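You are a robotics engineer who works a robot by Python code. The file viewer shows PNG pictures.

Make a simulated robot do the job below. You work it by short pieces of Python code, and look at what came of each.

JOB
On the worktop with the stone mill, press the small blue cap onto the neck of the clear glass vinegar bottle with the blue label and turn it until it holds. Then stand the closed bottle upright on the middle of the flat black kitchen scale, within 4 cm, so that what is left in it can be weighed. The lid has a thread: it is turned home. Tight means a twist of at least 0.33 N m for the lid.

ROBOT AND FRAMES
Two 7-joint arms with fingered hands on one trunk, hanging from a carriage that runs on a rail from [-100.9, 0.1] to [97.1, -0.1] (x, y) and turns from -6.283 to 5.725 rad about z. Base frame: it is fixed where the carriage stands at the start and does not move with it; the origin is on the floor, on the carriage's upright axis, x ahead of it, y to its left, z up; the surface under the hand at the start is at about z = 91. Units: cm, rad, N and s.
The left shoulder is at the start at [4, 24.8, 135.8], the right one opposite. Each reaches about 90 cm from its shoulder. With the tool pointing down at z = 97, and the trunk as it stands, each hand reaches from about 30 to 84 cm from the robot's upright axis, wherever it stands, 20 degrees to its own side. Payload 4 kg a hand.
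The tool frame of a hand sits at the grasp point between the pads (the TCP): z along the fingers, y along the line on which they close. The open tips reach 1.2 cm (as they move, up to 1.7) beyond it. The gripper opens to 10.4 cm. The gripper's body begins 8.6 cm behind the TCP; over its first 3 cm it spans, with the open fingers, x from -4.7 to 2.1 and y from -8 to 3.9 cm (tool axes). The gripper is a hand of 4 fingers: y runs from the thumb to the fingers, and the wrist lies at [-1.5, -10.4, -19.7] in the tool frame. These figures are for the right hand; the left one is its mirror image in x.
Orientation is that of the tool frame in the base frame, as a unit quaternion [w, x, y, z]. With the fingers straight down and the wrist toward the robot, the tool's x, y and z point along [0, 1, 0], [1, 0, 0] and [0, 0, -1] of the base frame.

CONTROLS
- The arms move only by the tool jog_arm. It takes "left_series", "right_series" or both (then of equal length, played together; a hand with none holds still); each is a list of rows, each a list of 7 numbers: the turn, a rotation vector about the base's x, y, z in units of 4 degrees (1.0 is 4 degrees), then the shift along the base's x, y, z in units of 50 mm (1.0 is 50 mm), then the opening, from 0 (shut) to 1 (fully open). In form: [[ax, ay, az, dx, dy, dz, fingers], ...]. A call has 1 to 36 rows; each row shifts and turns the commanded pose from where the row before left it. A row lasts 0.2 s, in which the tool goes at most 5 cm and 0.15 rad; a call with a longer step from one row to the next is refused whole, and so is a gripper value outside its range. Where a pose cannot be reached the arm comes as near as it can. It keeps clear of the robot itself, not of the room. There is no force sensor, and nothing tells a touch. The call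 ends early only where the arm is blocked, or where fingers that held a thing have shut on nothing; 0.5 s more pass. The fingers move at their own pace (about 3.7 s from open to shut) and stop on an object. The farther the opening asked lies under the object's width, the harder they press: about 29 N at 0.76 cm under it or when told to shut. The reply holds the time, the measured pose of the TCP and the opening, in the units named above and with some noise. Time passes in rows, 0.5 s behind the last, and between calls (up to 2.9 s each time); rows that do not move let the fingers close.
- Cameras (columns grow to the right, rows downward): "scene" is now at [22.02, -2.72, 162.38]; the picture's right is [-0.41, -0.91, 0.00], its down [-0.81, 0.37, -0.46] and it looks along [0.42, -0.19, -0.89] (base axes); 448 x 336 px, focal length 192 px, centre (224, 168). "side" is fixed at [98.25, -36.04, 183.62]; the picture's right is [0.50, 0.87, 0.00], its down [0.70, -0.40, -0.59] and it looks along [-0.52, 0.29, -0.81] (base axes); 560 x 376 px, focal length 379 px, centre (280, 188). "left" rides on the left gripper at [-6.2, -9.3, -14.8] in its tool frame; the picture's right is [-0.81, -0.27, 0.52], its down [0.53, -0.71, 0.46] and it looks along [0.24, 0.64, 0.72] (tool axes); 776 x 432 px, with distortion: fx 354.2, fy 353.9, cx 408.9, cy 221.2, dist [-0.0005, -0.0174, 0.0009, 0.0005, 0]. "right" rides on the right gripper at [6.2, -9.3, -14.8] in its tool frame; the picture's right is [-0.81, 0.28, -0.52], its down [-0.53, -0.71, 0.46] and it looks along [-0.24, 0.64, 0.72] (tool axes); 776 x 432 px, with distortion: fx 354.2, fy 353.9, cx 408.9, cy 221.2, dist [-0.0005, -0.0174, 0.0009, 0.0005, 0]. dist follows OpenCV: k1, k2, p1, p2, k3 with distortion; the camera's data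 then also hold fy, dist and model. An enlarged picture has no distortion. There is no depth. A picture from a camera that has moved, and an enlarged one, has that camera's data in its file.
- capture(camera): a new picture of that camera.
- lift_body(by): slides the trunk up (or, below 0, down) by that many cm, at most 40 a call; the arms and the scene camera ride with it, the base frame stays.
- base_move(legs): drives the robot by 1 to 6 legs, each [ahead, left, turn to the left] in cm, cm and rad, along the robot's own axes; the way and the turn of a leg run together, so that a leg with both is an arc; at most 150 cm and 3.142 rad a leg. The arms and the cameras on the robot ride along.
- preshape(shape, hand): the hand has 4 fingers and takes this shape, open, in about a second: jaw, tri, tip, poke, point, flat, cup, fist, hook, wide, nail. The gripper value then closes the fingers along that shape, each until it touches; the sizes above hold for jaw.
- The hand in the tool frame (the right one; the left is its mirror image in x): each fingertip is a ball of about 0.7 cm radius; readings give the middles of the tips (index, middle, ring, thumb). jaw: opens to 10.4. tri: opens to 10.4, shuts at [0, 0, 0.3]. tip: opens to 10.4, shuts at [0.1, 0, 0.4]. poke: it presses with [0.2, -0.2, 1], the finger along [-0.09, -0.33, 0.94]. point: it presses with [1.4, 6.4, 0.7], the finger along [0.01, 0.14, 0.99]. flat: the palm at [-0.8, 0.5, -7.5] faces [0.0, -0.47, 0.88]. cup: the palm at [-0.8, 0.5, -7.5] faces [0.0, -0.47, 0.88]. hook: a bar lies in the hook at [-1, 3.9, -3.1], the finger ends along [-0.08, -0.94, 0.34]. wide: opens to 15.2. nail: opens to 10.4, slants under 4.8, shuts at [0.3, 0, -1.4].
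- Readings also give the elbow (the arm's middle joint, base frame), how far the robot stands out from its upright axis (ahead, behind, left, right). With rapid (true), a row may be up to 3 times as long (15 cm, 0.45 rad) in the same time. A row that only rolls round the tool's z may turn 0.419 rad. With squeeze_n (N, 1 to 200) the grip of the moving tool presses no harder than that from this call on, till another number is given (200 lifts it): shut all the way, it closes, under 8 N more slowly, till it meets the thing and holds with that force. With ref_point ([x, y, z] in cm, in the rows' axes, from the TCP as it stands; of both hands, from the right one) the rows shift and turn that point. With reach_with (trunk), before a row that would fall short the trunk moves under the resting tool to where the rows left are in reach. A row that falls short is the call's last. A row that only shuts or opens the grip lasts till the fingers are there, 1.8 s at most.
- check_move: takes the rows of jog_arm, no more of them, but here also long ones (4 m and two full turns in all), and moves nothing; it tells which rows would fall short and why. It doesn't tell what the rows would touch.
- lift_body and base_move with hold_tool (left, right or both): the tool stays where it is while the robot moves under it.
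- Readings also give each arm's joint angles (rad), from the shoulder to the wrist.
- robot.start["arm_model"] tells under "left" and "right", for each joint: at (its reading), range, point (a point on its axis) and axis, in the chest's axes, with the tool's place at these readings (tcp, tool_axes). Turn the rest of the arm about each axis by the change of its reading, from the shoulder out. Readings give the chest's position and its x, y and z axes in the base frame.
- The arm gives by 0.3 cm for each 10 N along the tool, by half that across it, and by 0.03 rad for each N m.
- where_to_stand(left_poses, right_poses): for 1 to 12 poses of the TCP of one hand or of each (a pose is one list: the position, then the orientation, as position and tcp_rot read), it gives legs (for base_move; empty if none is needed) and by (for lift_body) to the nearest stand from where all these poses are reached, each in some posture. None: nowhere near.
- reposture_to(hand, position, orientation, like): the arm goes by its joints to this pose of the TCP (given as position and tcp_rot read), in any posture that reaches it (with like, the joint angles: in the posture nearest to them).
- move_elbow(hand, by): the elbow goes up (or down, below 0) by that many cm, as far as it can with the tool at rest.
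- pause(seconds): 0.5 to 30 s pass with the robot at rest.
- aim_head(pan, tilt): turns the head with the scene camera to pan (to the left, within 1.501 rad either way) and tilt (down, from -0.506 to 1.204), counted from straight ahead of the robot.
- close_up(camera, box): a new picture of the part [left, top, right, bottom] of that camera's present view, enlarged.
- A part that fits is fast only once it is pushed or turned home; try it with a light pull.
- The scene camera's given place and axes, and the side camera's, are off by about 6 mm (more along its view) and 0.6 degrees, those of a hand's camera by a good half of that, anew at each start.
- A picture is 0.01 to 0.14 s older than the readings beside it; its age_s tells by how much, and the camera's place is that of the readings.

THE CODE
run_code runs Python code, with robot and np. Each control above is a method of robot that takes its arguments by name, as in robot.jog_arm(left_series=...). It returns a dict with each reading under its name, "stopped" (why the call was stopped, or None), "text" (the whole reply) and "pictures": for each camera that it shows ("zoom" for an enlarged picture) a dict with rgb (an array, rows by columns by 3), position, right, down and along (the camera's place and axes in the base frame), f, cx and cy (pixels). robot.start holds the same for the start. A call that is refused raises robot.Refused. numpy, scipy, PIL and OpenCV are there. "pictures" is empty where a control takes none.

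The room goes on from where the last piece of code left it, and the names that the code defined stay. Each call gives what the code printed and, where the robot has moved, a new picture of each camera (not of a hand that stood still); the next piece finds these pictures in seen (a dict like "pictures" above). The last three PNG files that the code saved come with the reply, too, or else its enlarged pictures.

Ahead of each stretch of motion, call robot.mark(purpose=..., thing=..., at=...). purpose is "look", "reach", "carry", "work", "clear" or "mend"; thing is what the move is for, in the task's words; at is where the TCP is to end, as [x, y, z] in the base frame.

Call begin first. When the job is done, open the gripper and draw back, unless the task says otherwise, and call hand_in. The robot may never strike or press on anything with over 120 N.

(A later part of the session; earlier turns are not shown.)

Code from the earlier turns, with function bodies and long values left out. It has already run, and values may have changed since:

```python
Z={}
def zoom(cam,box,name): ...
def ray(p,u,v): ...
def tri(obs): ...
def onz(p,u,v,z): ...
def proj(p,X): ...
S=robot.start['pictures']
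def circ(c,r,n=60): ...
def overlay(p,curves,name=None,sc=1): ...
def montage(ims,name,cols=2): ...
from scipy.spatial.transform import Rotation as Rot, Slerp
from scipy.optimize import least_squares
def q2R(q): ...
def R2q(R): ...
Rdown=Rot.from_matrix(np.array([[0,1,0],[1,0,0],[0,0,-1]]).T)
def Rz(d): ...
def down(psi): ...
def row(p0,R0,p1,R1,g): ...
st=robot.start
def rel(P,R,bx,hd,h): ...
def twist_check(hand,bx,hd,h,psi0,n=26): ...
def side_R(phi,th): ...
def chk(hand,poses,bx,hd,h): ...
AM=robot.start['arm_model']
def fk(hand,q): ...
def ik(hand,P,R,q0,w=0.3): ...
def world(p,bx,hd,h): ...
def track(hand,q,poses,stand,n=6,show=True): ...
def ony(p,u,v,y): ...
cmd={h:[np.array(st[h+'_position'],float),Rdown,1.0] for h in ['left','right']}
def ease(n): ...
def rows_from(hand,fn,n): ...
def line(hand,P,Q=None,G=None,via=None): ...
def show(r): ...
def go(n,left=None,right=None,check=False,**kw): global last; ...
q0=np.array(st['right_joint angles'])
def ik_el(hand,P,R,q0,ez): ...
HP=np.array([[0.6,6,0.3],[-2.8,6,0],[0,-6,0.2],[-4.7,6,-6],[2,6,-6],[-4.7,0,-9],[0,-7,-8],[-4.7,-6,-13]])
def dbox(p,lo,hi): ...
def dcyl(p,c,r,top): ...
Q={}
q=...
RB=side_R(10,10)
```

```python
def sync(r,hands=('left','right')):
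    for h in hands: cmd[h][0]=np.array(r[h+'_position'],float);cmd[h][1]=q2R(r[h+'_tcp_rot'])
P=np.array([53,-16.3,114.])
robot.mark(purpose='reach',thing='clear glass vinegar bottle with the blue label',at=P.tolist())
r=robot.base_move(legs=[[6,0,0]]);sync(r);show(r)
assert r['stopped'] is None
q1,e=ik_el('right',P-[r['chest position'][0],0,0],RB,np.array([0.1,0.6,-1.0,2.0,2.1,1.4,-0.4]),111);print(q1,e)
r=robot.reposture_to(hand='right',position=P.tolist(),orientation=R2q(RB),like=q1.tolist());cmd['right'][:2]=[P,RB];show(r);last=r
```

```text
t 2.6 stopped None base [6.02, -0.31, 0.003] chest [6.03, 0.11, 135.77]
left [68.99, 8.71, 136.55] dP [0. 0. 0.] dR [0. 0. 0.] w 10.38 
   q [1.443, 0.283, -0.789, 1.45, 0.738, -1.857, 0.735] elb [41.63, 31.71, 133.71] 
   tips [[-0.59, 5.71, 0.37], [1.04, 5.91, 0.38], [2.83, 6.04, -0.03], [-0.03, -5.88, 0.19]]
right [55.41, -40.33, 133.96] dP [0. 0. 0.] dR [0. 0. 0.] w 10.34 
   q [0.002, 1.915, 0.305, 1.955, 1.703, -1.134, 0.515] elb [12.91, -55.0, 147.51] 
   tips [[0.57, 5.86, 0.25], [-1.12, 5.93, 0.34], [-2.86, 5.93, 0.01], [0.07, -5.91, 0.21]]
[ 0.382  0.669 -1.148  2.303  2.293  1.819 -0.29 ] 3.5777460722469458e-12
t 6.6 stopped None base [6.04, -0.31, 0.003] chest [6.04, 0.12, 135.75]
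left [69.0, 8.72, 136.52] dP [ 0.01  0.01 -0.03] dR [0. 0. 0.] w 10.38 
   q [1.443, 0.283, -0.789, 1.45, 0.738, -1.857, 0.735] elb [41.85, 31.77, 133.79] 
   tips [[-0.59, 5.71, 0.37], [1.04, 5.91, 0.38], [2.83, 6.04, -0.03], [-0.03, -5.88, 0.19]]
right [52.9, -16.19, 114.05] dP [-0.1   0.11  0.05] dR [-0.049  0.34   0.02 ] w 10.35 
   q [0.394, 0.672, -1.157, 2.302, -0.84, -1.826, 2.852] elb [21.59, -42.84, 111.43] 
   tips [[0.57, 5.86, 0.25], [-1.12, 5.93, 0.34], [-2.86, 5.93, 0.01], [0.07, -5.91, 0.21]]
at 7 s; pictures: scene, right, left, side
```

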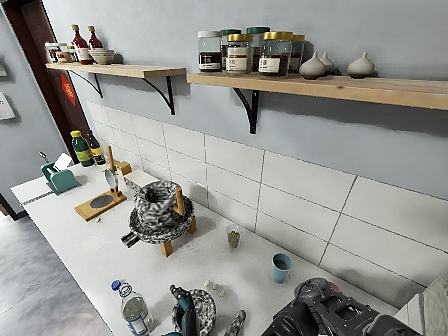

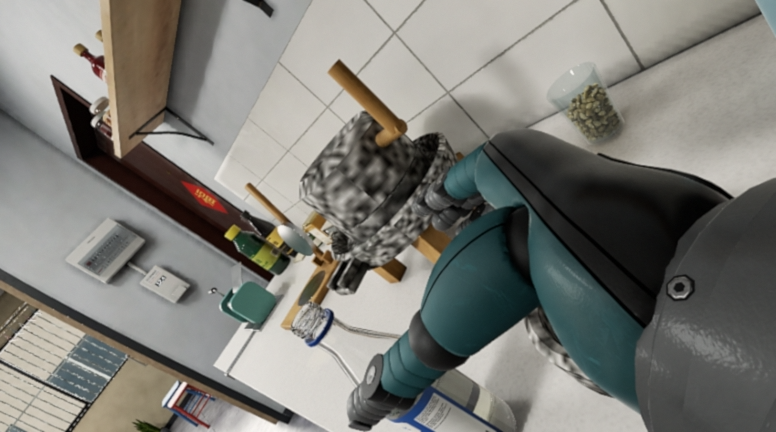

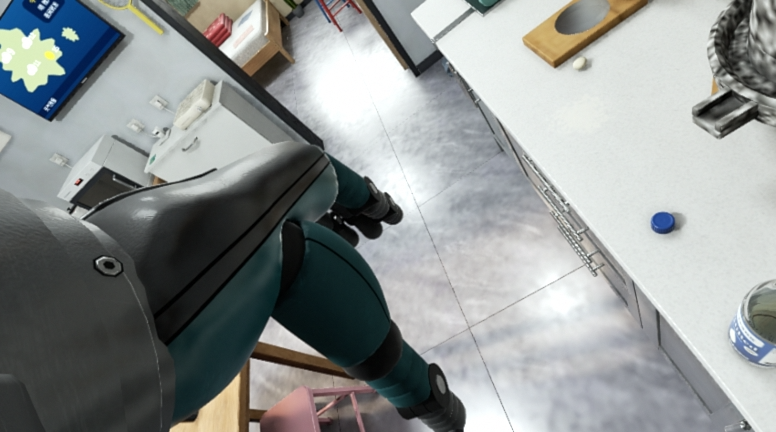

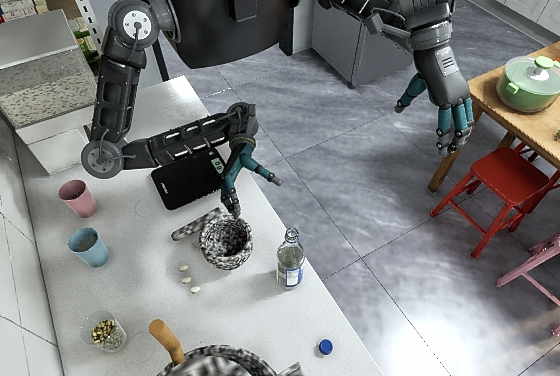

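```python
S2=dict(seen);r2=last
def scan(P,R,stand,q=None):
    Pp,Rr=rel(P,R,*stand);out=[]
    q=np.array(last['right_joint angles'])
    for ez in [120,116,112,108,104]:
        q,e=ik_el('right',Pp,Rr,q,ez);el=world(fk('right',q)[2][3],*stand)
        out.append('%s q6 %.2f q7 %.2f e%.1f'%(np.round(el).astype(int),q[5],q[6],e))
    return ' | '.join(out)
for stand in [(20,-15,0),(20,-15,6),(22,-15,10),(14,-28,4)]:
    print(stand)
    for phi,th in [(10,10),(25,10),(25,18),(35,15)]:
        print('  ',phi,th,scan([65.3,-14.2,102.5],side_R(phi,th),stand))
zoom('right',[280,280,540,432],'right2_b');zoom('right',[283,295,343,355],'right2_n');zoom('left',[632,192,692,252],'left2_c');
```

```text
(20, -15, 0)
   10 10 [ 28 -39 108] q6 -1.61 q7 3.00 e3.8 | [ 27 -38 108] q6 -1.59 q7 3.00 e2.7 | [ 26 -38 107] q6 -1.56 q7 3.00 e1.6 | [ 25 -37 107] q6 -1.53 q7 3.00 e0.5 | [ 19 -32 104] q6 -1.30 q7 2.89 e0.0
   25 10 [ 25 -43 110] q6 -1.28 q7 3.00 e3.3 | [ 24 -43 109] q6 -1.25 q7 3.00 e2.2 | [ 23 -42 109] q6 -1.22 q7 3.00 e1.1 | [ 22 -41 108] q6 -1.19 q7 3.00 e0.0 | [ 12 -30 104] q6 -0.76 q7 2.74 e0.0
   25 18 [ 30 -45 114] q6 -1.45 q7 3.00 e2.0 | [ 30 -45 113] q6 -1.44 q7 3.00 e0.9 | [ 28 -44 112] q6 -1.40 q7 2.97 e0.0 | [ 23 -41 108] q6 -1.24 q7 2.80 e0.0 | [ 13 -31 104] q6 -0.89 q7 2.50 e0.0
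   35 15 [ 27 -47 114] q6 -1.15 q7 3.00 e2.0 | [ 26 -47 113] q6 -1.13 q7 3.00 e1.0 | [ 25 -46 112] q6 -1.10 q7 2.98 e0.0 | [ 19 -42 108] q6 -0.91 q7 2.78 e0.0 | [ 10 -27 104] q6 -0.50 q7 2.22 e0.0
(20, -15, 6)
   10 10 [ 20 -33 110] q6 -1.32 q7 3.00 e4.9 | [ 19 -32 110] q6 -1.25 q7 3.00 e3.8 | [ 16 -29 109] q6 -1.14 q7 3.00 e2.6 | [ 10 -15 112] q6 -0.65 q7 3.00 e0.9 | [ 12 -21 110] q6 -0.86 q7 3.00 e0.1
   25 10 [ 19 -38 112] q6 -1.04 q7 3.00 e4.5 | [ 18 -37 111] q6 -0.99 q7 3.00 e3.4 | [ 16 -36 111] q6 -0.93 q7 3.00 e2.3 | [ 15 -34 110] q6 -0.86 q7 3.00 e1.1 | [ 13 -31 110] q6 -0.76 q7 2.99 e0.0
   25 18 [ 26 -43 116] q6 -1.29 q7 3.00 e3.2 | [ 26 -42 116] q6 -1.28 q7 3.00 e2.1 | [ 25 -42 115] q6 -1.25 q7 3.00 e1.0 | [ 23 -41 114] q6 -1.21 q7 2.98 e0.0 | [ 13 -31 110] q6 -0.82 q7 2.70 e0.0
   35 15 [ 23 -44 116] q6 -0.99 q7 3.00 e3.3 | [ 22 -44 115] q6 -0.96 q7 3.00 e2.2 | [ 21 -43 115] q6 -0.93 q7 3.00 e1.1 | [ 20 -42 114] q6 -0.89 q7 3.00 e0.0 | [ 10 -27 110] q6 -0.40 q7 2.53 e0.0
(22, -15, 10)
   10 10 [ 11 -12 117] q6 -0.56 q7 3.00 e4.9 | [ 11 -15 116] q6 -0.65 q7 3.00 e4.0 | [ 12 -18 115] q6 -0.75 q7 3.00 e3.1 | [ 12 -21 114] q6 -0.84 q7 3.00 e2.4 | [ 13 -23 114] q6 -0.90 q7 3.00 e2.1
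   25 10 [  9 -12 117] q6 -0.15 q7 3.00 e4.6 | [  9 -15 116] q6 -0.24 q7 3.00 e3.6 | [ 10 -19 115] q6 -0.35 q7 3.00 e2.7 | [ 10 -22 115] q6 -0.46 q7 3.00 e1.9 | [ 11 -24 114] q6 -0.53 q7 3.00 e1.5
   25 18 [ 24 -41 118] q6 -1.18 q7 3.00 e4.0 | [ 23 -40 117] q6 -1.15 q7 3.00 e2.9 | [ 22 -39 117] q6 -1.12 q7 3.00 e1.7 | [ 21 -39 116] q6 -1.08 q7 3.00 e0.6 | [ 13 -28 114] q6 -0.70 q7 2.82 e0.0
   35 15 [ 20 -41 117] q6 -0.85 q7 3.00 e4.1 | [ 19 -40 117] q6 -0.81 q7 3.00 e3.0 | [ 17 -39 116] q6 -0.76 q7 3.00 e1.9 | [ 16 -37 116] q6 -0.70 q7 3.00 e0.7 | [ 11 -28 114] q6 -0.38 q7 2.86 e0.1
(14, -28, 4)
   10 10 [ 19 -31 111] q6 -1.26 q7 3.00 e4.3 | [ 18 -30 110] q6 -1.22 q7 3.00 e3.2 | [ 17 -29 110] q6 -1.18 q7 3.00 e2.1 | [ 16 -28 109] q6 -1.13 q7 3.00 e1.0 | [ 13 -24 108] q6 -0.99 q7 2.96 e0.0
   25 10 [ 17 -36 112] q6 -0.99 q7 3.00 e3.9 | [ 17 -36 111] q6 -0.95 q7 3.00 e2.9 | [ 16 -35 111] q6 -0.92 q7 3.00 e1.8 | [ 15 -34 110] q6 -0.88 q7 3.00 e0.7 | [ 12 -28 108] q6 -0.70 q7 2.89 e0.0
   25 18 [ 22 -40 116] q6 -1.16 q7 3.00 e2.5 | [ 22 -39 116] q6 -1.14 q7 3.00 e1.4 | [ 21 -39 115] q6 -1.13 q7 3.00 e0.3 | [ 18 -36 112] q6 -1.02 q7 2.87 e0.0 | [ 12 -28 108] q6 -0.76 q7 2.58 e0.0
   35 15 [ 20 -41 116] q6 -0.89 q7 3.00 e2.7 | [ 19 -41 115] q6 -0.86 q7 3.00 e1.6 | [ 18 -40 114] q6 -0.84 q7 3.00 e0.5 | [ 16 -38 112] q6 -0.75 q7 2.89 e0.0 | [ 11 -29 108] q6 -0.50 q7 2.51 e0.0
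at 7 s; pictures: right2_b.png, right2_n.png, left2_c.png
```

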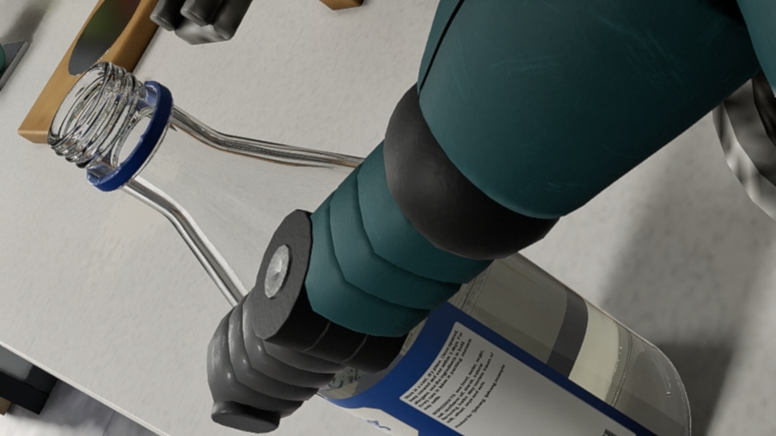

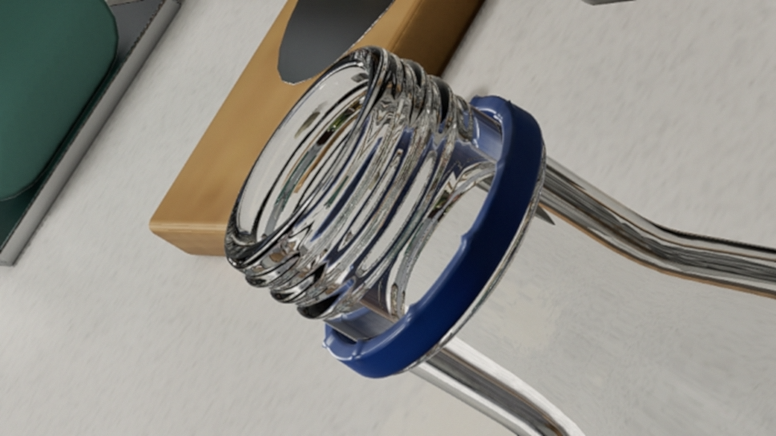

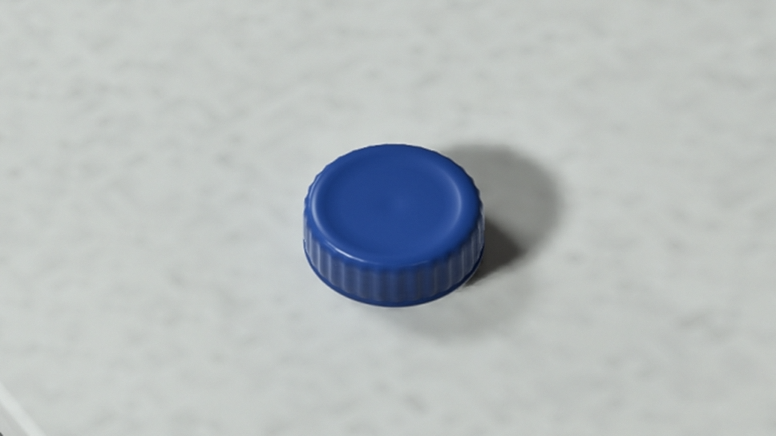

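```python
m2,e=tri([(Z['right_n'],390,140),(Z['right2_n'],303,152)]);print(m2,e)
print(tri([(Z['right_n'],390,140),(Z['right2_n'],303,152),(Z['left_n'],447,152),(Z['side_n'],287,106)]))
print(onz(Z['left2_c'],393,204,92.7))
o,d=ray(Z['right2_n'],303,152);c=o+d*np.dot(m2-o,d)
ims=[overlay(Z['right2_n'],[circ(c,1.22),circ(c-[0,0,1.6],1.55),circ(c-[0,0,1.95],1.55)]),
overlay(Z['right2_b'],[circ(c,1.22),circ(c-[0,0,10],3.25),circ(c-[0,0,11.5],3.25),circ(c-[0,0,22.8],3.2)])]
montage(ims,'ov.png')
RB=side_R(28,15)
fnR=line('right',[58.3,-17.9,106],RB)
go(7,right=fnR,check=True)
q=track('right',np.array(last['right_joint angles']),[fnR(1)[:2]],(6,0,0))
for s in [(13,-7,0),(21,-15,0)]: q=track('right',q,[fnR(1)[:2]],s)
q=track('right',q,[([65.3,-14.2,102.2],RB)],s)
q=track('left',np.array(st['left_joint angles']),[([84,-15.7,105],down(-60)),([84,-15.7,92.8],down(-60)),([78,-15,121],down(0)),([65.3,-14.2,116],down(60))],s)
for psi in range(30,-271,-30):
    print(psi,end=' ');q=track('left',q,[([65.3,-14.2,116],down(psi))],s,2)
```

```text
[ 65.045 -14.661 114.642] [0.05, 0.05]
(array([ 65.213, -14.379, 114.385]), [0.1, 0.39, 0.39, 0.1])
[ 83.668 -15.567  92.7  ]
right_series max rot 0.06519163562092913 max step 1.9457646311925854
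every row is in reach
right fingertips at the last pose, as now bent (base frame): [[61.4, -22.8, 106.5], [61.2, -23.1, 104.8], [60.4, -23.4, 103.3], [55.7, -12.6, 105.9]]
[ 0.34  0.88 -1.08  2.15 -0.69 -1.27  3.  ] 0.0 elb [ 19. -48. 115.] wr [ 36. -18. 110.]
[ 0.3   0.85 -1.17  2.24 -0.78 -1.28  2.96] 0.0 elb [ 19. -48. 114.] wr [ 36. -18. 110.]
[ 0.24  0.85 -1.28  2.33 -0.91 -1.27  2.93] 0.0 elb [ 19. -48. 113.] wr [ 36. -18. 110.]
[ 0.33  0.61 -1.27  2.05 -0.87 -1.2   2.92] 0.0 elb [ 24. -43. 109.] wr [ 43. -14. 106.]
[ 0.98  0.28 -0.94  1.29  0.92 -1.13 -0.04] 0.0 elb [ 60.  22. 119.] wr [ 80.  -6. 125.]
[ 0.86  0.22 -0.99  1.07  0.89 -0.89 -0.16] 0.0 elb [ 57.  21. 116.] wr [ 80.  -6. 113.]
[ 1.08  0.08 -0.85  1.59  0.3  -1.95  1.07] 0.0 elb [ 60.  16. 122.] wr [ 68. -14. 141.]
[ 1.75  0.02 -1.75  1.53  1.53 -2.01  2.75] 0.01 elb [ 62.  12. 141.] wr [ 59. -22. 136.]
30 [ 1.82  0.12 -1.79  1.77  1.34 -1.82  2.37] 0.0 elb [ 62.  16. 143.] wr [ 56. -18. 136.]
0 [ 1.86  0.27 -1.82  1.96  1.16 -1.55  1.98] 0.0 elb [ 63.  21. 144.] wr [ 55. -13. 136.]
-30 [ 1.87  0.44 -1.84  2.07  1.07 -1.21  1.51] 0.0 elb [ 63.  26. 144.] wr [ 57.  -8. 136.]
-60 [ 1.84  0.57 -1.84  2.04  1.23 -0.88  0.86] 0.0 elb [ 62.  30. 143.] wr [ 61.  -4. 136.]
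-90 [ 1.7   0.61 -1.71  1.9   1.67 -0.83 -0.04] 0.0 elb [ 63.  31. 139.] wr [ 67.  -4. 136.]
-120 [ 1.56  0.52 -1.55  1.68  2.   -1.09 -0.78] 0.0 elb [ 63.  28. 135.] wr [ 72.  -6. 136.]
-150 [ 1.51  0.36 -1.49  1.44  2.13 -1.44 -1.31] 0.0 elb [ 64.  23. 134.] wr [ 75. -10. 136.]
-180 [ 1.53  0.18 -1.5   1.22  2.14 -1.77 -1.77] 0.0 elb [ 63.  17. 135.] wr [ 76. -16. 136.]
-210 [ 1.56  0.04 -1.56  1.1   2.06 -2.01 -2.22] 0.0 elb [ 62.  13. 135.] wr [ 74. -21. 136.]
-240 [ 1.75 -0.06 -1.83  1.13  2.09 -2.01 -2.74] 0.0 elb [ 61.  10. 141.] wr [ 69. -24. 136.]
-270 [ 1.76 -0.02 -1.79  1.41  1.83 -2.01 -3.  ] 2.81 elb [ 61.  11. 141.] wr [ 62. -24. 136.]
at 7 s; pictures: scene, side, ov.png
```

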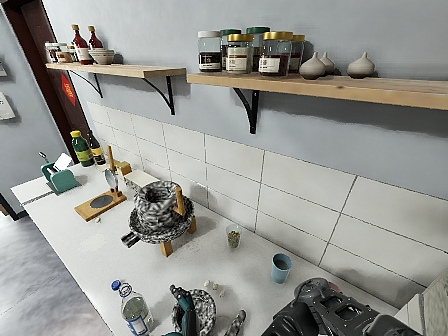

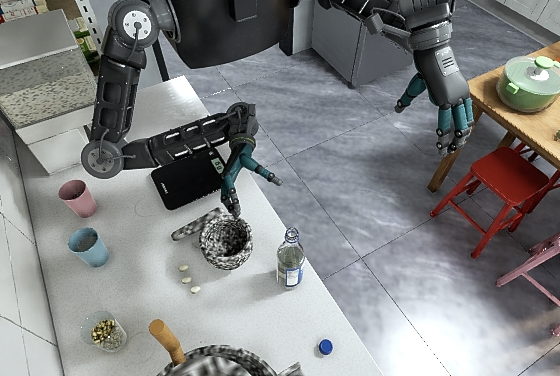

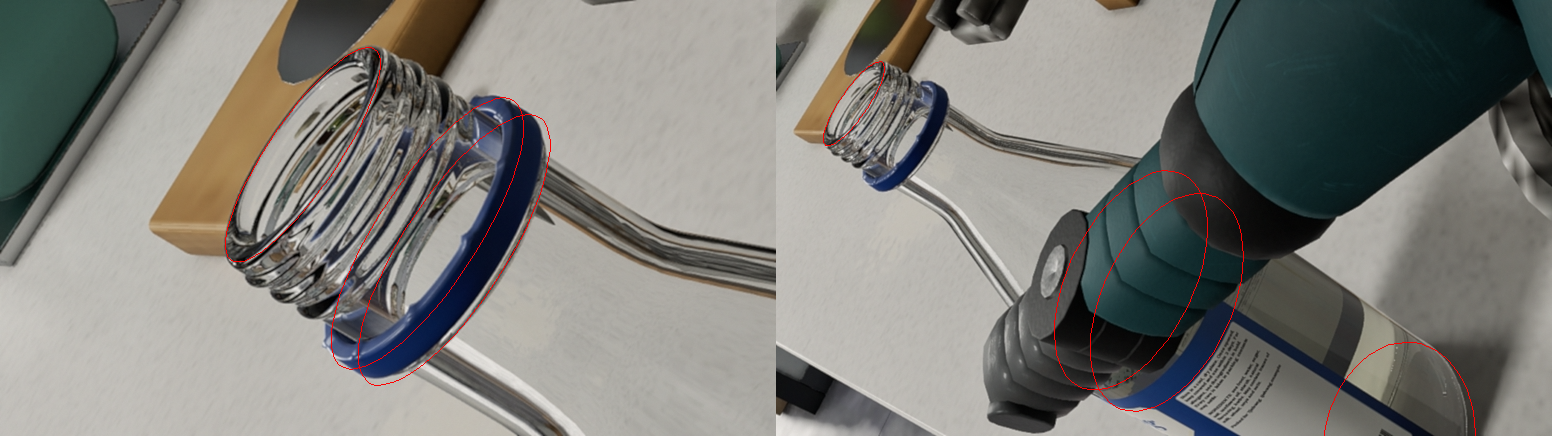

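```python
robot.mark(purpose='reach',thing='clear glass vinegar bottle with the blue label',at=[58.3,-17.9,106])
r=go(7,right=fnR);assert r['stopped'] is None
robot.mark(purpose='reach',thing='small blue cap',at=[84,-8,136.5])
r=robot.base_move(legs=[[14.9,1.95,-0.262]],hold_tool='right');sync(r,['left']);show(r);last=r
```

```text
t 8.5 stopped None base [6.05, -0.31, 0.003] chest [6.01, -0.02, 135.87]
left [69.0, 8.72, 136.55] dP [0.01 0.01 0.  ] dR [0. 0. 0.] w 10.38 
   q [1.442, 0.283, -0.789, 1.45, 0.737, -1.857, 0.735] elb [41.85, 31.77, 133.79] 
   tips [[-0.59, 5.71, 0.37], [1.04, 5.91, 0.38], [2.83, 6.04, -0.03], [-0.03, -5.88, 0.19]]
right [58.38, -17.82, 105.95] dP [ 0.08  0.08 -0.05] dR [-0.095 -0.204 -0.241] w 10.35 
   q [0.077, 0.744, -0.789, 2.147, -0.763, -1.138, 2.834] elb [13.96, -45.18, 110.82] 
   tips [[0.57, 5.86, 0.25], [-1.12, 5.93, 0.34], [-2.86, 5.93, 0.01], [0.07, -5.91, 0.21]]
t 12.3 stopped None base [20.68, -0.02, -0.257] chest [20.98, -0.09, 135.9]
left [84.21, -7.5, 136.47] dP [0. 0. 0.] dR [0. 0. 0.] w 10.38 
   q [1.442, 0.283, -0.789, 1.452, 0.737, -1.857, 0.737] elb [63.67, 21.66, 133.8] 
   tips [[-0.59, 5.71, 0.37], [1.04, 5.91, 0.38], [2.83, 6.04, -0.03], [-0.03, -5.88, 0.19]]
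right [58.46, -17.69, 106.02] dP [0.16 0.21 0.02] dR [-0.017 -0.257  0.249] w 10.35 
   q [-0.052, 0.749, -0.998, 2.325, -0.979, -1.1, 2.803] elb [13.58, -44.78, 110.48] 
   tips [[0.57, 5.86, 0.25], [-1.12, 5.93, 0.34], [-2.86, 5.93, 0.01], [0.07, -5.91, 0.21]]
at 12 s; pictures: scene, right, left, side
```

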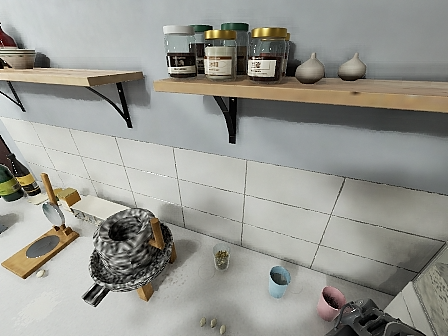

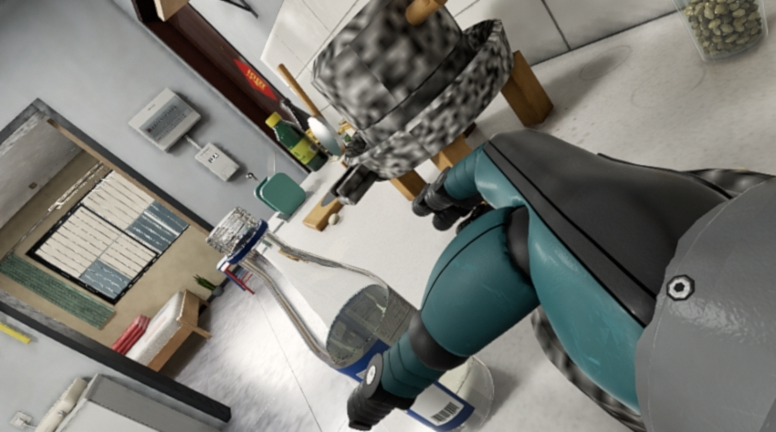

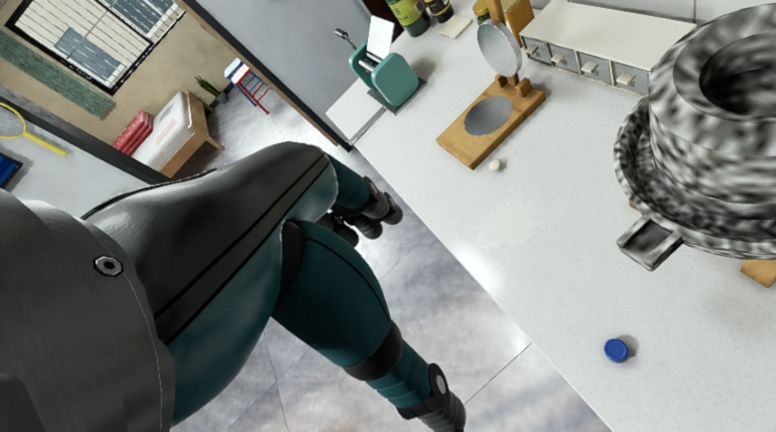

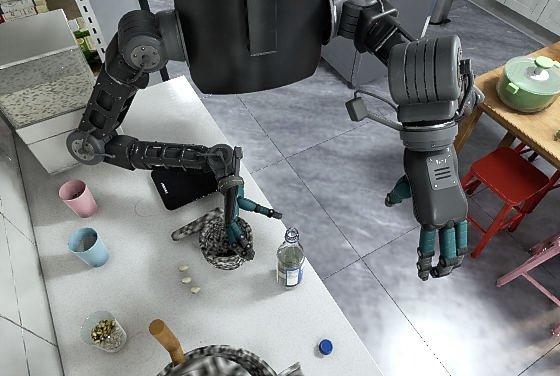

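```python
S3=dict(seen);r3=last
zoom('right',[203,195,273,270],'right3_n');zoom('left',[586,320,646,380],'left3_c');zoom('right',[290,255,510,432],'right3_b');
print('spout corners',tri([(S3['left'],617,240),(S['left'],659,88),(S2['left'],692,106)]),tri([(S3['left'],653,267),(S['left'],682,108),(S2['left'],720,131)]))
```

```text
spout corners (array([ 90.648, -24.931, 104.308]), [0.18, 0.22, 0.12]) (array([ 85.769, -24.741, 103.711]), [0.31, 0.33, 0.06])
at 12 s; pictures: right3_n.png, left3_c.png, right3_b.png
```

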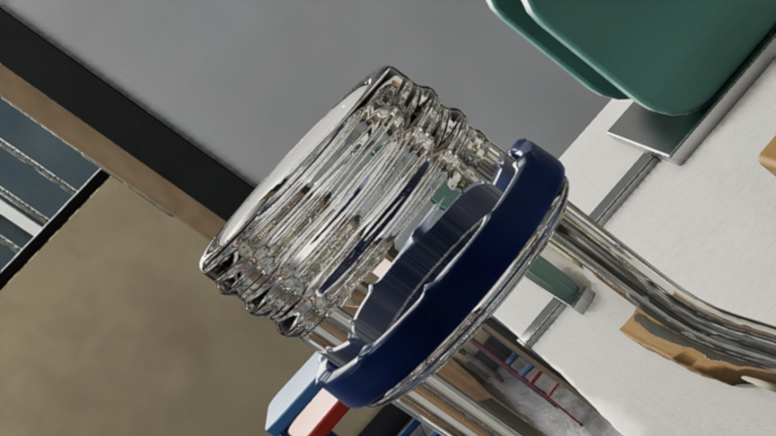

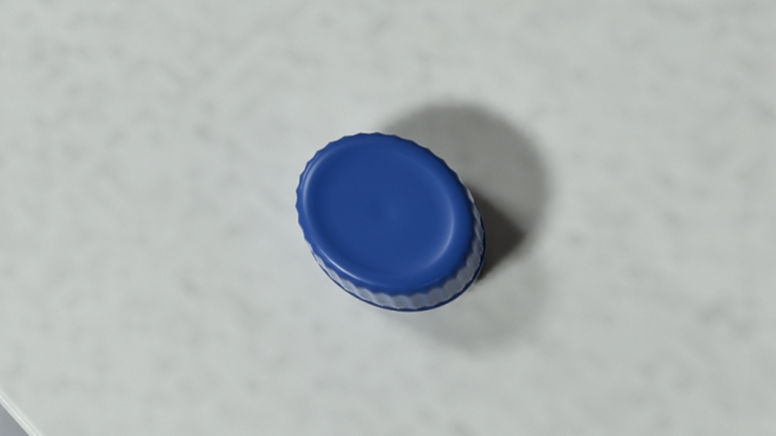

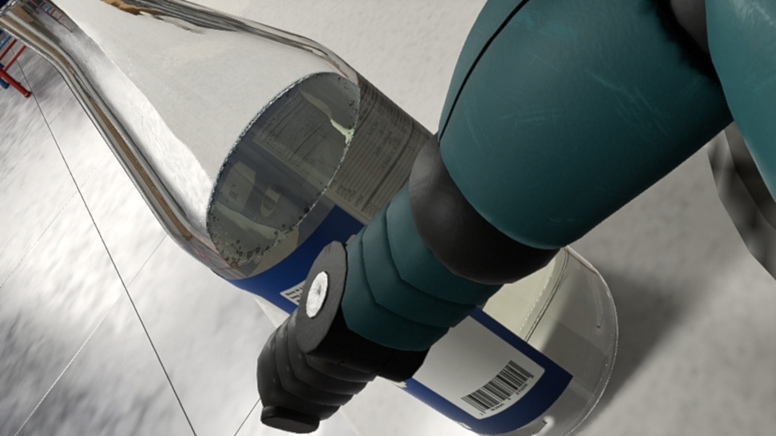

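```python
OBS=[('cap','left',Z['left_c'],387,198),('cap','right',Z['right_c'],402,198),('cap','side',Z['side_b'],345,326),('cap','left',Z['left2_c'],393,204),('cap','left',Z['left3_c'],385,211),
('mouth','left',Z['left_n'],447,152),('mouth','right',Z['right_n'],390,140),('mouth','side',Z['side_n'],287,106),('mouth','right',Z['right2_n'],303,152),('mouth','right',Z['right3_n'],293,166),
('g2','right',S['right'],366,77),('g2','left',S['left'],564,52),('g2','left',S2['left'],580,63),('g2','left',S3['left'],495,165),('g2','right',S3['right'],333,219),
('g1','right',S['right'],254,326),('g1','side',S['side'],195.5,289.5),
('h','right',S['right'],449,152),('h','side',S['side'],157,326),('h','right',S2['right'],334,66),
('cap','scene',Z['scene_b'],158,76),('mouth','scene',Z['scene_b'],196,66),('g1','scene',Z['scene_m'],256,250),('g2','scene',Z['scene_m'],123,90),('h','scene',Z['scene_m'],273,61),
('T','side',Z['side_s'],316,59),('T','scene',Z['scene_s'],171,259),('logo','side',Z['side_s'],168,166),('logo','scene',Z['scene_s'],289,130)]
CAMS=['left','right','side','scene'];COR={c:np.zeros(6) for c in CAMS}
def corr(p,cam,x=None):
    x=COR[cam] if x is None else x
    M=np.stack([p['right'],p['down'],p['along']],1);q=dict(p)
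    q['position']=np.array(p['position'])+M@x[:3];M=M@Rot.from_rotvec(np.radians(x[3:])).as_matrix()
    q['right'],q['down'],q['along']=M.T;return q
def ba():
    global PT
    names=sorted({o[0] for o in OBS});X0=[tri([(o[2],o[3],o[4]) for o in OBS if o[0]==n])[0] for n in names]
    def f(x,pr=False):
        res=[]
        for n,c,p,u,v in OBS:
            q=corr(p,c,x[6*CAMS.index(c):][:6]);o,d=ray(q,u,v);X=x[24+3*names.index(n):][:3]-o;L=np.linalg.norm(X)
            e=X-d*(X@d);s=np.sqrt(0.05**2+(L*0.0015)**2+(L*1.2/p['f'])**2);res+=list(e/s)
            if pr and np.linalg.norm(e/s)>2:print('  big',n,c,e,s)
        for i,c in enumerate(CAMS):
            k=0.25 if i<2 else 0.45;res+=list(x[6*i:6*i+6]/(k*np.array([1,1,1.6,1,1,1])))
        return np.array(res)
    s=least_squares(f,np.r_[np.zeros(24),np.ravel(X0)]);f(s.x,True)
    sd=np.sqrt(np.diag(np.linalg.inv(s.jac.T@s.jac)))
    for i,c in enumerate(CAMS):COR[c]=s.x[6*i:6*i+6];print(c,COR[c])
    PT={n:s.x[24+3*i:][:3] for i,n in enumerate(names)}
    for i,n in enumerate(names):print(n,PT[n],sd[24+3*i:][:3])
ba()
```

```text
left [ 0.016 -0.111 -0.356  0.269  0.095  0.   ]
right [ 0.168  0.119 -0.38  -0.161  0.023 -0.213]
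side [-0.165  0.061  0.098  0.009 -0.043  0.039]
scene [ 0.161 -0.802 -0.897  0.751  0.001  0.023]
T [ 17.505 -15.349  92.764] [0.423 0.303 0.788]
cap [ 83.817 -16.074  92.895] [0.245 0.146 0.318]
g1 [ 56.371 -36.932  91.765] [0.262 0.25  0.614]
g2 [123.593 -27.684  92.755] [0.698 0.272 0.476]
h [ 73.997 -43.935 124.984] [0.241 0.219 0.201]
logo [ 22.939 -32.976  92.691] [0.378 0.339 0.7  ]
mouth [ 65.111 -14.485 114.246] [0.176 0.12  0.182]
at 12 s; pictures: none, as the robot has not moved
```

```python
RB=side_R(26,15)
fnR=line('right',[65.3,-14.4,102.4],RB,via=[(0.55,[62.3,-15.9,104.3])])
fnL=line('left',[83.8,-16.1,97.5],down(-60),0.5,via=[(0.6,[84.3,-13,111])])
go(17,left=fnL,right=fnR,check=True)
```

```text
left_series max rot 0.052893571926707066 max step 3.128509978838255
right_series max rot 0.002327105669325883 max step 0.5866461264229813
every row is in reach
left fingertips at the last pose, as now bent (base frame): [[86.1, -21.4, 97.2], [87.7, -20.7, 97.1], [89.2, -19.9, 97.5], [80.8, -11.0, 97.3]]
right fingertips at the last pose, as now bent (base frame): [[68.4, -19.2, 102.9], [68.2, -19.4, 101.3], [67.4, -19.8, 99.7], [63.0, -8.8, 102.4]]
at 12 s; pictures: scene, side
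```

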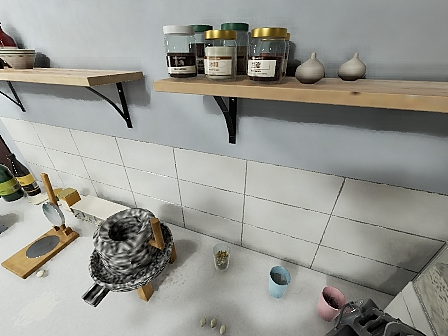

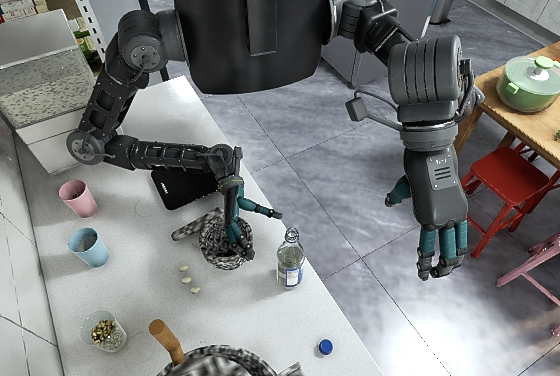

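```python
robot.mark(purpose='reach',thing='small blue cap and vinegar bottle',at=[83.8,-16.1,97.5])
robot.aim_head(pan=-0.1,tilt=1.12)
r=robot.preshape(shape='tri',hand='left');sync(r);print(r['left_fingertips'])
fnR=line('right',[65.3,-14.4,102.4],RB,via=[(0.55,[62.3,-15.9,104.3])])
fnL=line('left',[83.8,-16.1,97.5],down(-60),0.5,via=[(0.6,[84.3,-13,111])])
r=go(16,left=fnL,right=fnR)
```

```text
[[-0.8, 5.78, 0.24], [0.82, 5.93, 0.35], [2.52, -0.8, -4.98], [-0.03, -5.88, 0.19]]
t 18.4 stopped None base [20.68, -0.02, -0.257] chest [20.98, -0.1, 135.93]
left [83.86, -16.06, 97.48] dP [ 0.06  0.04 -0.02] dR [-0.14   0.081 -0.204] w 5.17 
   q [0.909, 0.243, -0.983, 1.164, 0.899, -0.981, -0.108] elb [58.13, 21.26, 117.56] 
   tips [[-0.88, 3.24, 0.47], [0.9, 3.31, 0.41], [2.48, -0.76, -5.49], [0.05, -3.4, 0.28]]
right [65.27, -14.35, 102.49] dP [-0.03  0.05  0.09] dR [0.034 0.115 0.138] w 10.35 
   q [0.072, 0.508, -1.018, 2.056, -0.967, -1.072, 2.78] elb [18.57, -39.16, 106.38] 
   tips [[0.57, 5.86, 0.25], [-1.12, 5.93, 0.34], [-2.86, 5.93, 0.01], [0.07, -5.91, 0.21]]
at 18 s; pictures: scene, right, left, side
```

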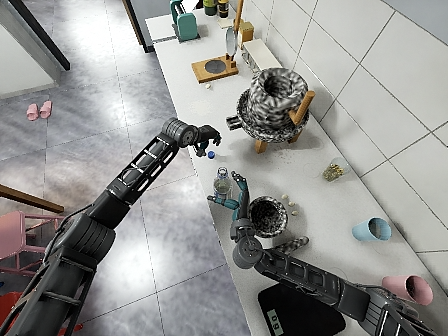

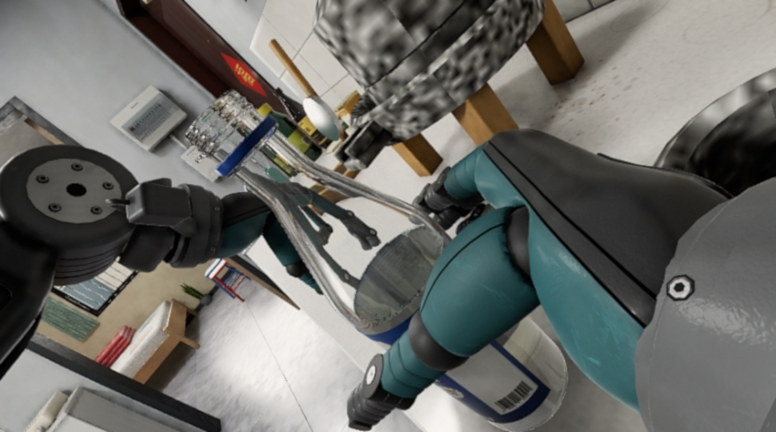

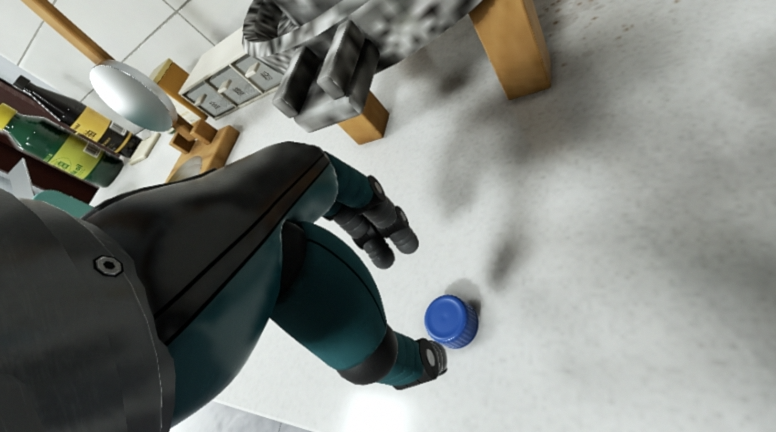

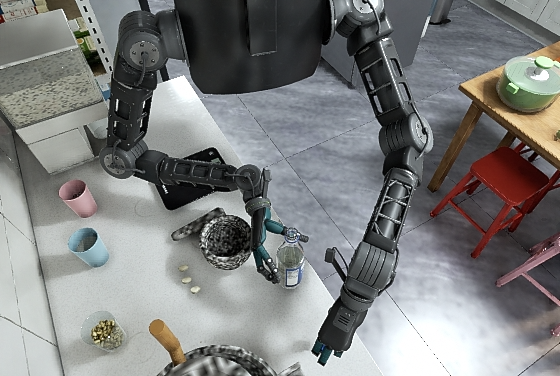

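```python
S4=dict(seen);r4=last
zoom('right',[175,80,295,185],'right4_n');zoom('left',[410,285,494,357],'left4_c');zoom('left',[330,170,500,400],'left4_f');
def tipsW(r,h): return np.array(r[h+'_position'])+q2R(r[h+'_tcp_rot']).apply(r[h+'_fingertips'])
def ball(p,c,rad):
    d=c-p['position'];d/=np.linalg.norm(d);a=np.cross(d,[0.3,0.5,0.8]);a/=np.linalg.norm(a);b=np.cross(d,a);t=np.linspace(0,2*np.pi,40)[:,None];return c+rad*(np.cos(t)*a+np.sin(t)*b)
p=corr(Z['left4_f'],'left')
overlay(p,[ball(p,c,0.7) for c in tipsW(last,'left')[[0,1,3]]]+[circ(PT['cap'],1.5)],'left4_f.png');
```

```text
at 18 s; pictures: right4_n.png, left4_c.png, left4_f.png
```

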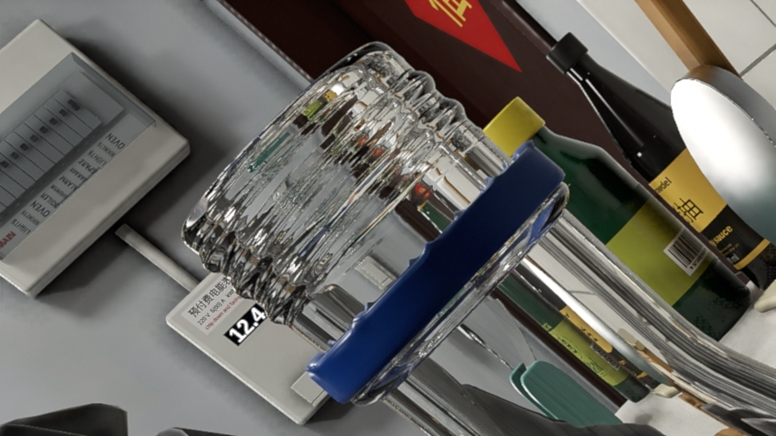

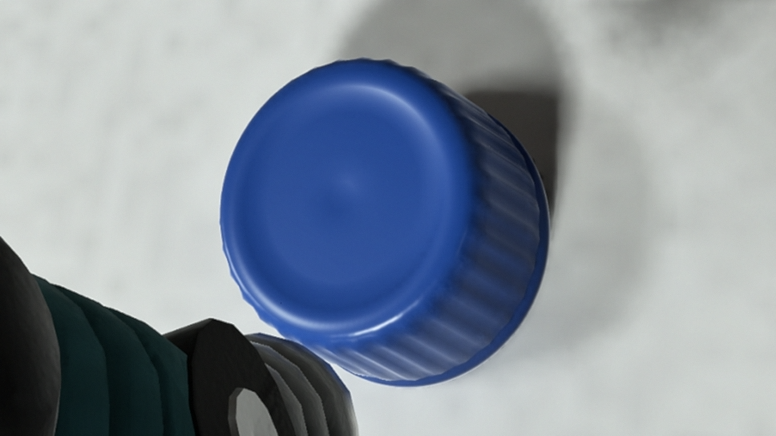

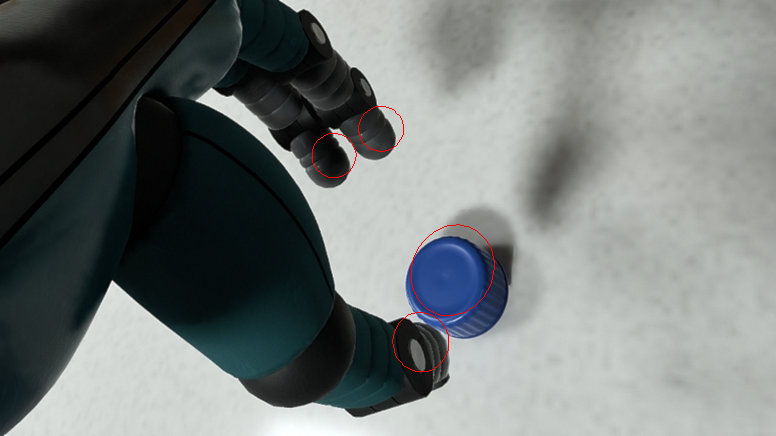

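```python
OBS+=[('cap','left',Z['left4_c'],343,196),('mouth','right',Z['right4_n'],281,139)]
tw=tipsW(last,'left');FIX=[(tw[0],'left',Z['left4_f'],373,137),(tw[1],'left',Z['left4_f'],327,165)]
def ba():
    global PT
    names=sorted({o[0] for o in OBS});X0=[tri([(o[2],o[3],o[4]) for o in OBS if o[0]==n])[0] for n in names]
    def f(x,pr=False):
        res=[]
        for n,c,p,u,v in OBS+FIX:
            q=corr(p,c,x[6*CAMS.index(c):][:6]);o,d=ray(q,u,v);X=(x[24+3*names.index(n):][:3] if isinstance(n,str) else n)-o;L=np.linalg.norm(X)
            e=X-d*(X@d);s=np.sqrt(0.05**2+(L*0.0015)**2+(L*1.2/p['f'])**2) if isinstance(n,str) else 0.1;res+=list(e/s)
            if pr and np.linalg.norm(e/s)>1.5:print('  big',n,c,e,s)
        for i,c in enumerate(CAMS):
            k=0.3 if i<2 else 0.5;res+=list(x[6*i:6*i+6]/(k*np.array([1,1,1.6,1,1,1])))
        return np.array(res)
    s=least_squares(f,np.r_[np.zeros(24),np.ravel(X0)]);f(s.x,True)
    sd=np.sqrt(np.diag(np.linalg.inv(s.jac.T@s.jac)))
    for i,c in enumerate(CAMS):COR[c]=s.x[6*i:6*i+6];print(c,COR[c])
    PT={n:s.x[24+3*i:][:3] for i,n in enumerate(names)}
    for i,n in enumerate(names):print(n,PT[n],sd[24+3*i:][:3])
ba()
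p=corr(Z['left4_c'],'left');c=onz(p,343,196,PT['cap'][2]);print(c)
a=overlay(p,[circ(c-[0,0,0.1],1.5),circ(c-[0,0,1.6],1.55)])
p=corr(Z['right4_n'],'right');c=PT['mouth']
b=overlay(p,[circ(c,1.2),circ(c-[0,0,1.6],1.55),circ(c-[0,0,1.95],1.55)])
p=corr(S4['right'],'right');d=overlay(p,[circ(c-[0,0,23],3.1),circ(c-[0,0,11.5],3.25)]+[ball(p,x,0.7) for x in tipsW(last,'right')])
montage([a,b,d],'ov.png')
```

```text
left [ 0.282 -0.362 -0.134  0.276 -0.042  0.268]
right [ 0.203  0.166 -0.174 -0.131  0.061 -0.241]
side [-0.181  0.117 -0.015 -0.111 -0.041  0.007]
scene [ 0.208 -0.892 -0.852  0.712 -0.017  0.043]
T [ 17.517 -15.454  92.366] [0.42  0.31  0.788]
cap [ 84.062 -16.145  92.598] [0.165 0.104 0.266]
g1 [ 56.54  -37.079  91.502] [0.244 0.244 0.593]
g2 [123.7   -27.807  92.611] [0.618 0.237 0.454]
h [ 74.144 -44.061 124.852] [0.232 0.204 0.198]
logo [ 22.982 -33.144  92.336] [0.374 0.348 0.695]
mouth [ 65.26  -14.585 114.102] [0.135 0.099 0.18 ]
[ 84.061 -16.111  92.598]
at 18 s; pictures: ov.png
```

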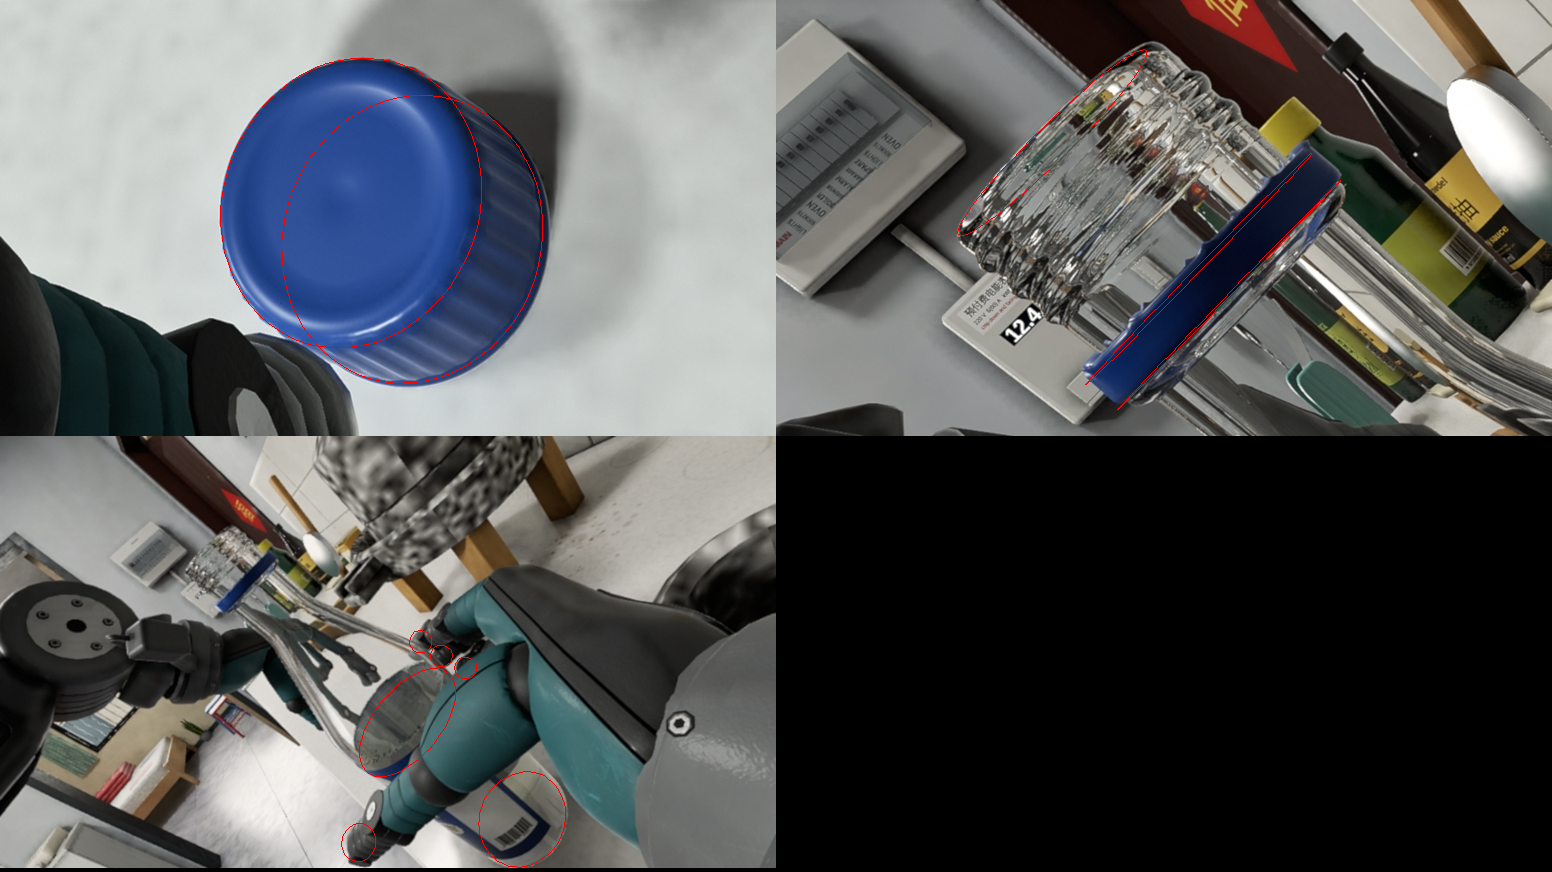

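```python
robot.mark(purpose='reach',thing='small blue cap and vinegar bottle',at=[84.0,-16.05,92.38])
f0=line('right',[65.6,-14.47,102.4],None,0.0)
fnR=lambda t:f0(min(1,t*2.5))
fnL=line('left',[83.98,-16.08,92.4],None,0.43)
r=go(8,left=fnL,right=fnR,squeeze_n=22)
zoom('right',[175,80,295,185],'right5_n');zoom('left',[330,200,500,380],'left5_f');
```

```text
t 20.4 stopped None base [20.68, -0.02, -0.257] chest [20.99, -0.08, 135.94]
left [84.01, -16.16, 92.37] dP [ 0.03 -0.08 -0.03] dR [-0.03   0.111  0.018] w 4.34 
   q [0.878, 0.201, -1.016, 1.033, 0.913, -0.866, -0.171] elb [57.16, 20.01, 116.71] 
   tips [[-0.91, 2.86, 0.36], [0.8, 2.97, 0.39], [2.48, -0.76, -5.49], [0.02, -3.04, 0.32]]
right [65.55, -14.54, 102.42] dP [-0.05 -0.07  0.02] dR [0.034 0.115 0.138] w 5.71 
   q [0.077, 0.504, -1.014, 2.047, -0.962, -1.065, 2.779] elb [18.85, -38.99, 106.35] 
   tips [[0.64, 3.38, 0.37], [-1.19, 3.7, 0.42], [-2.74, 3.6, 0.0], [-0.03, -3.72, 0.34]]
at 20 s; pictures: scene, right, left, side, right5_n.png, left5_f.png
```

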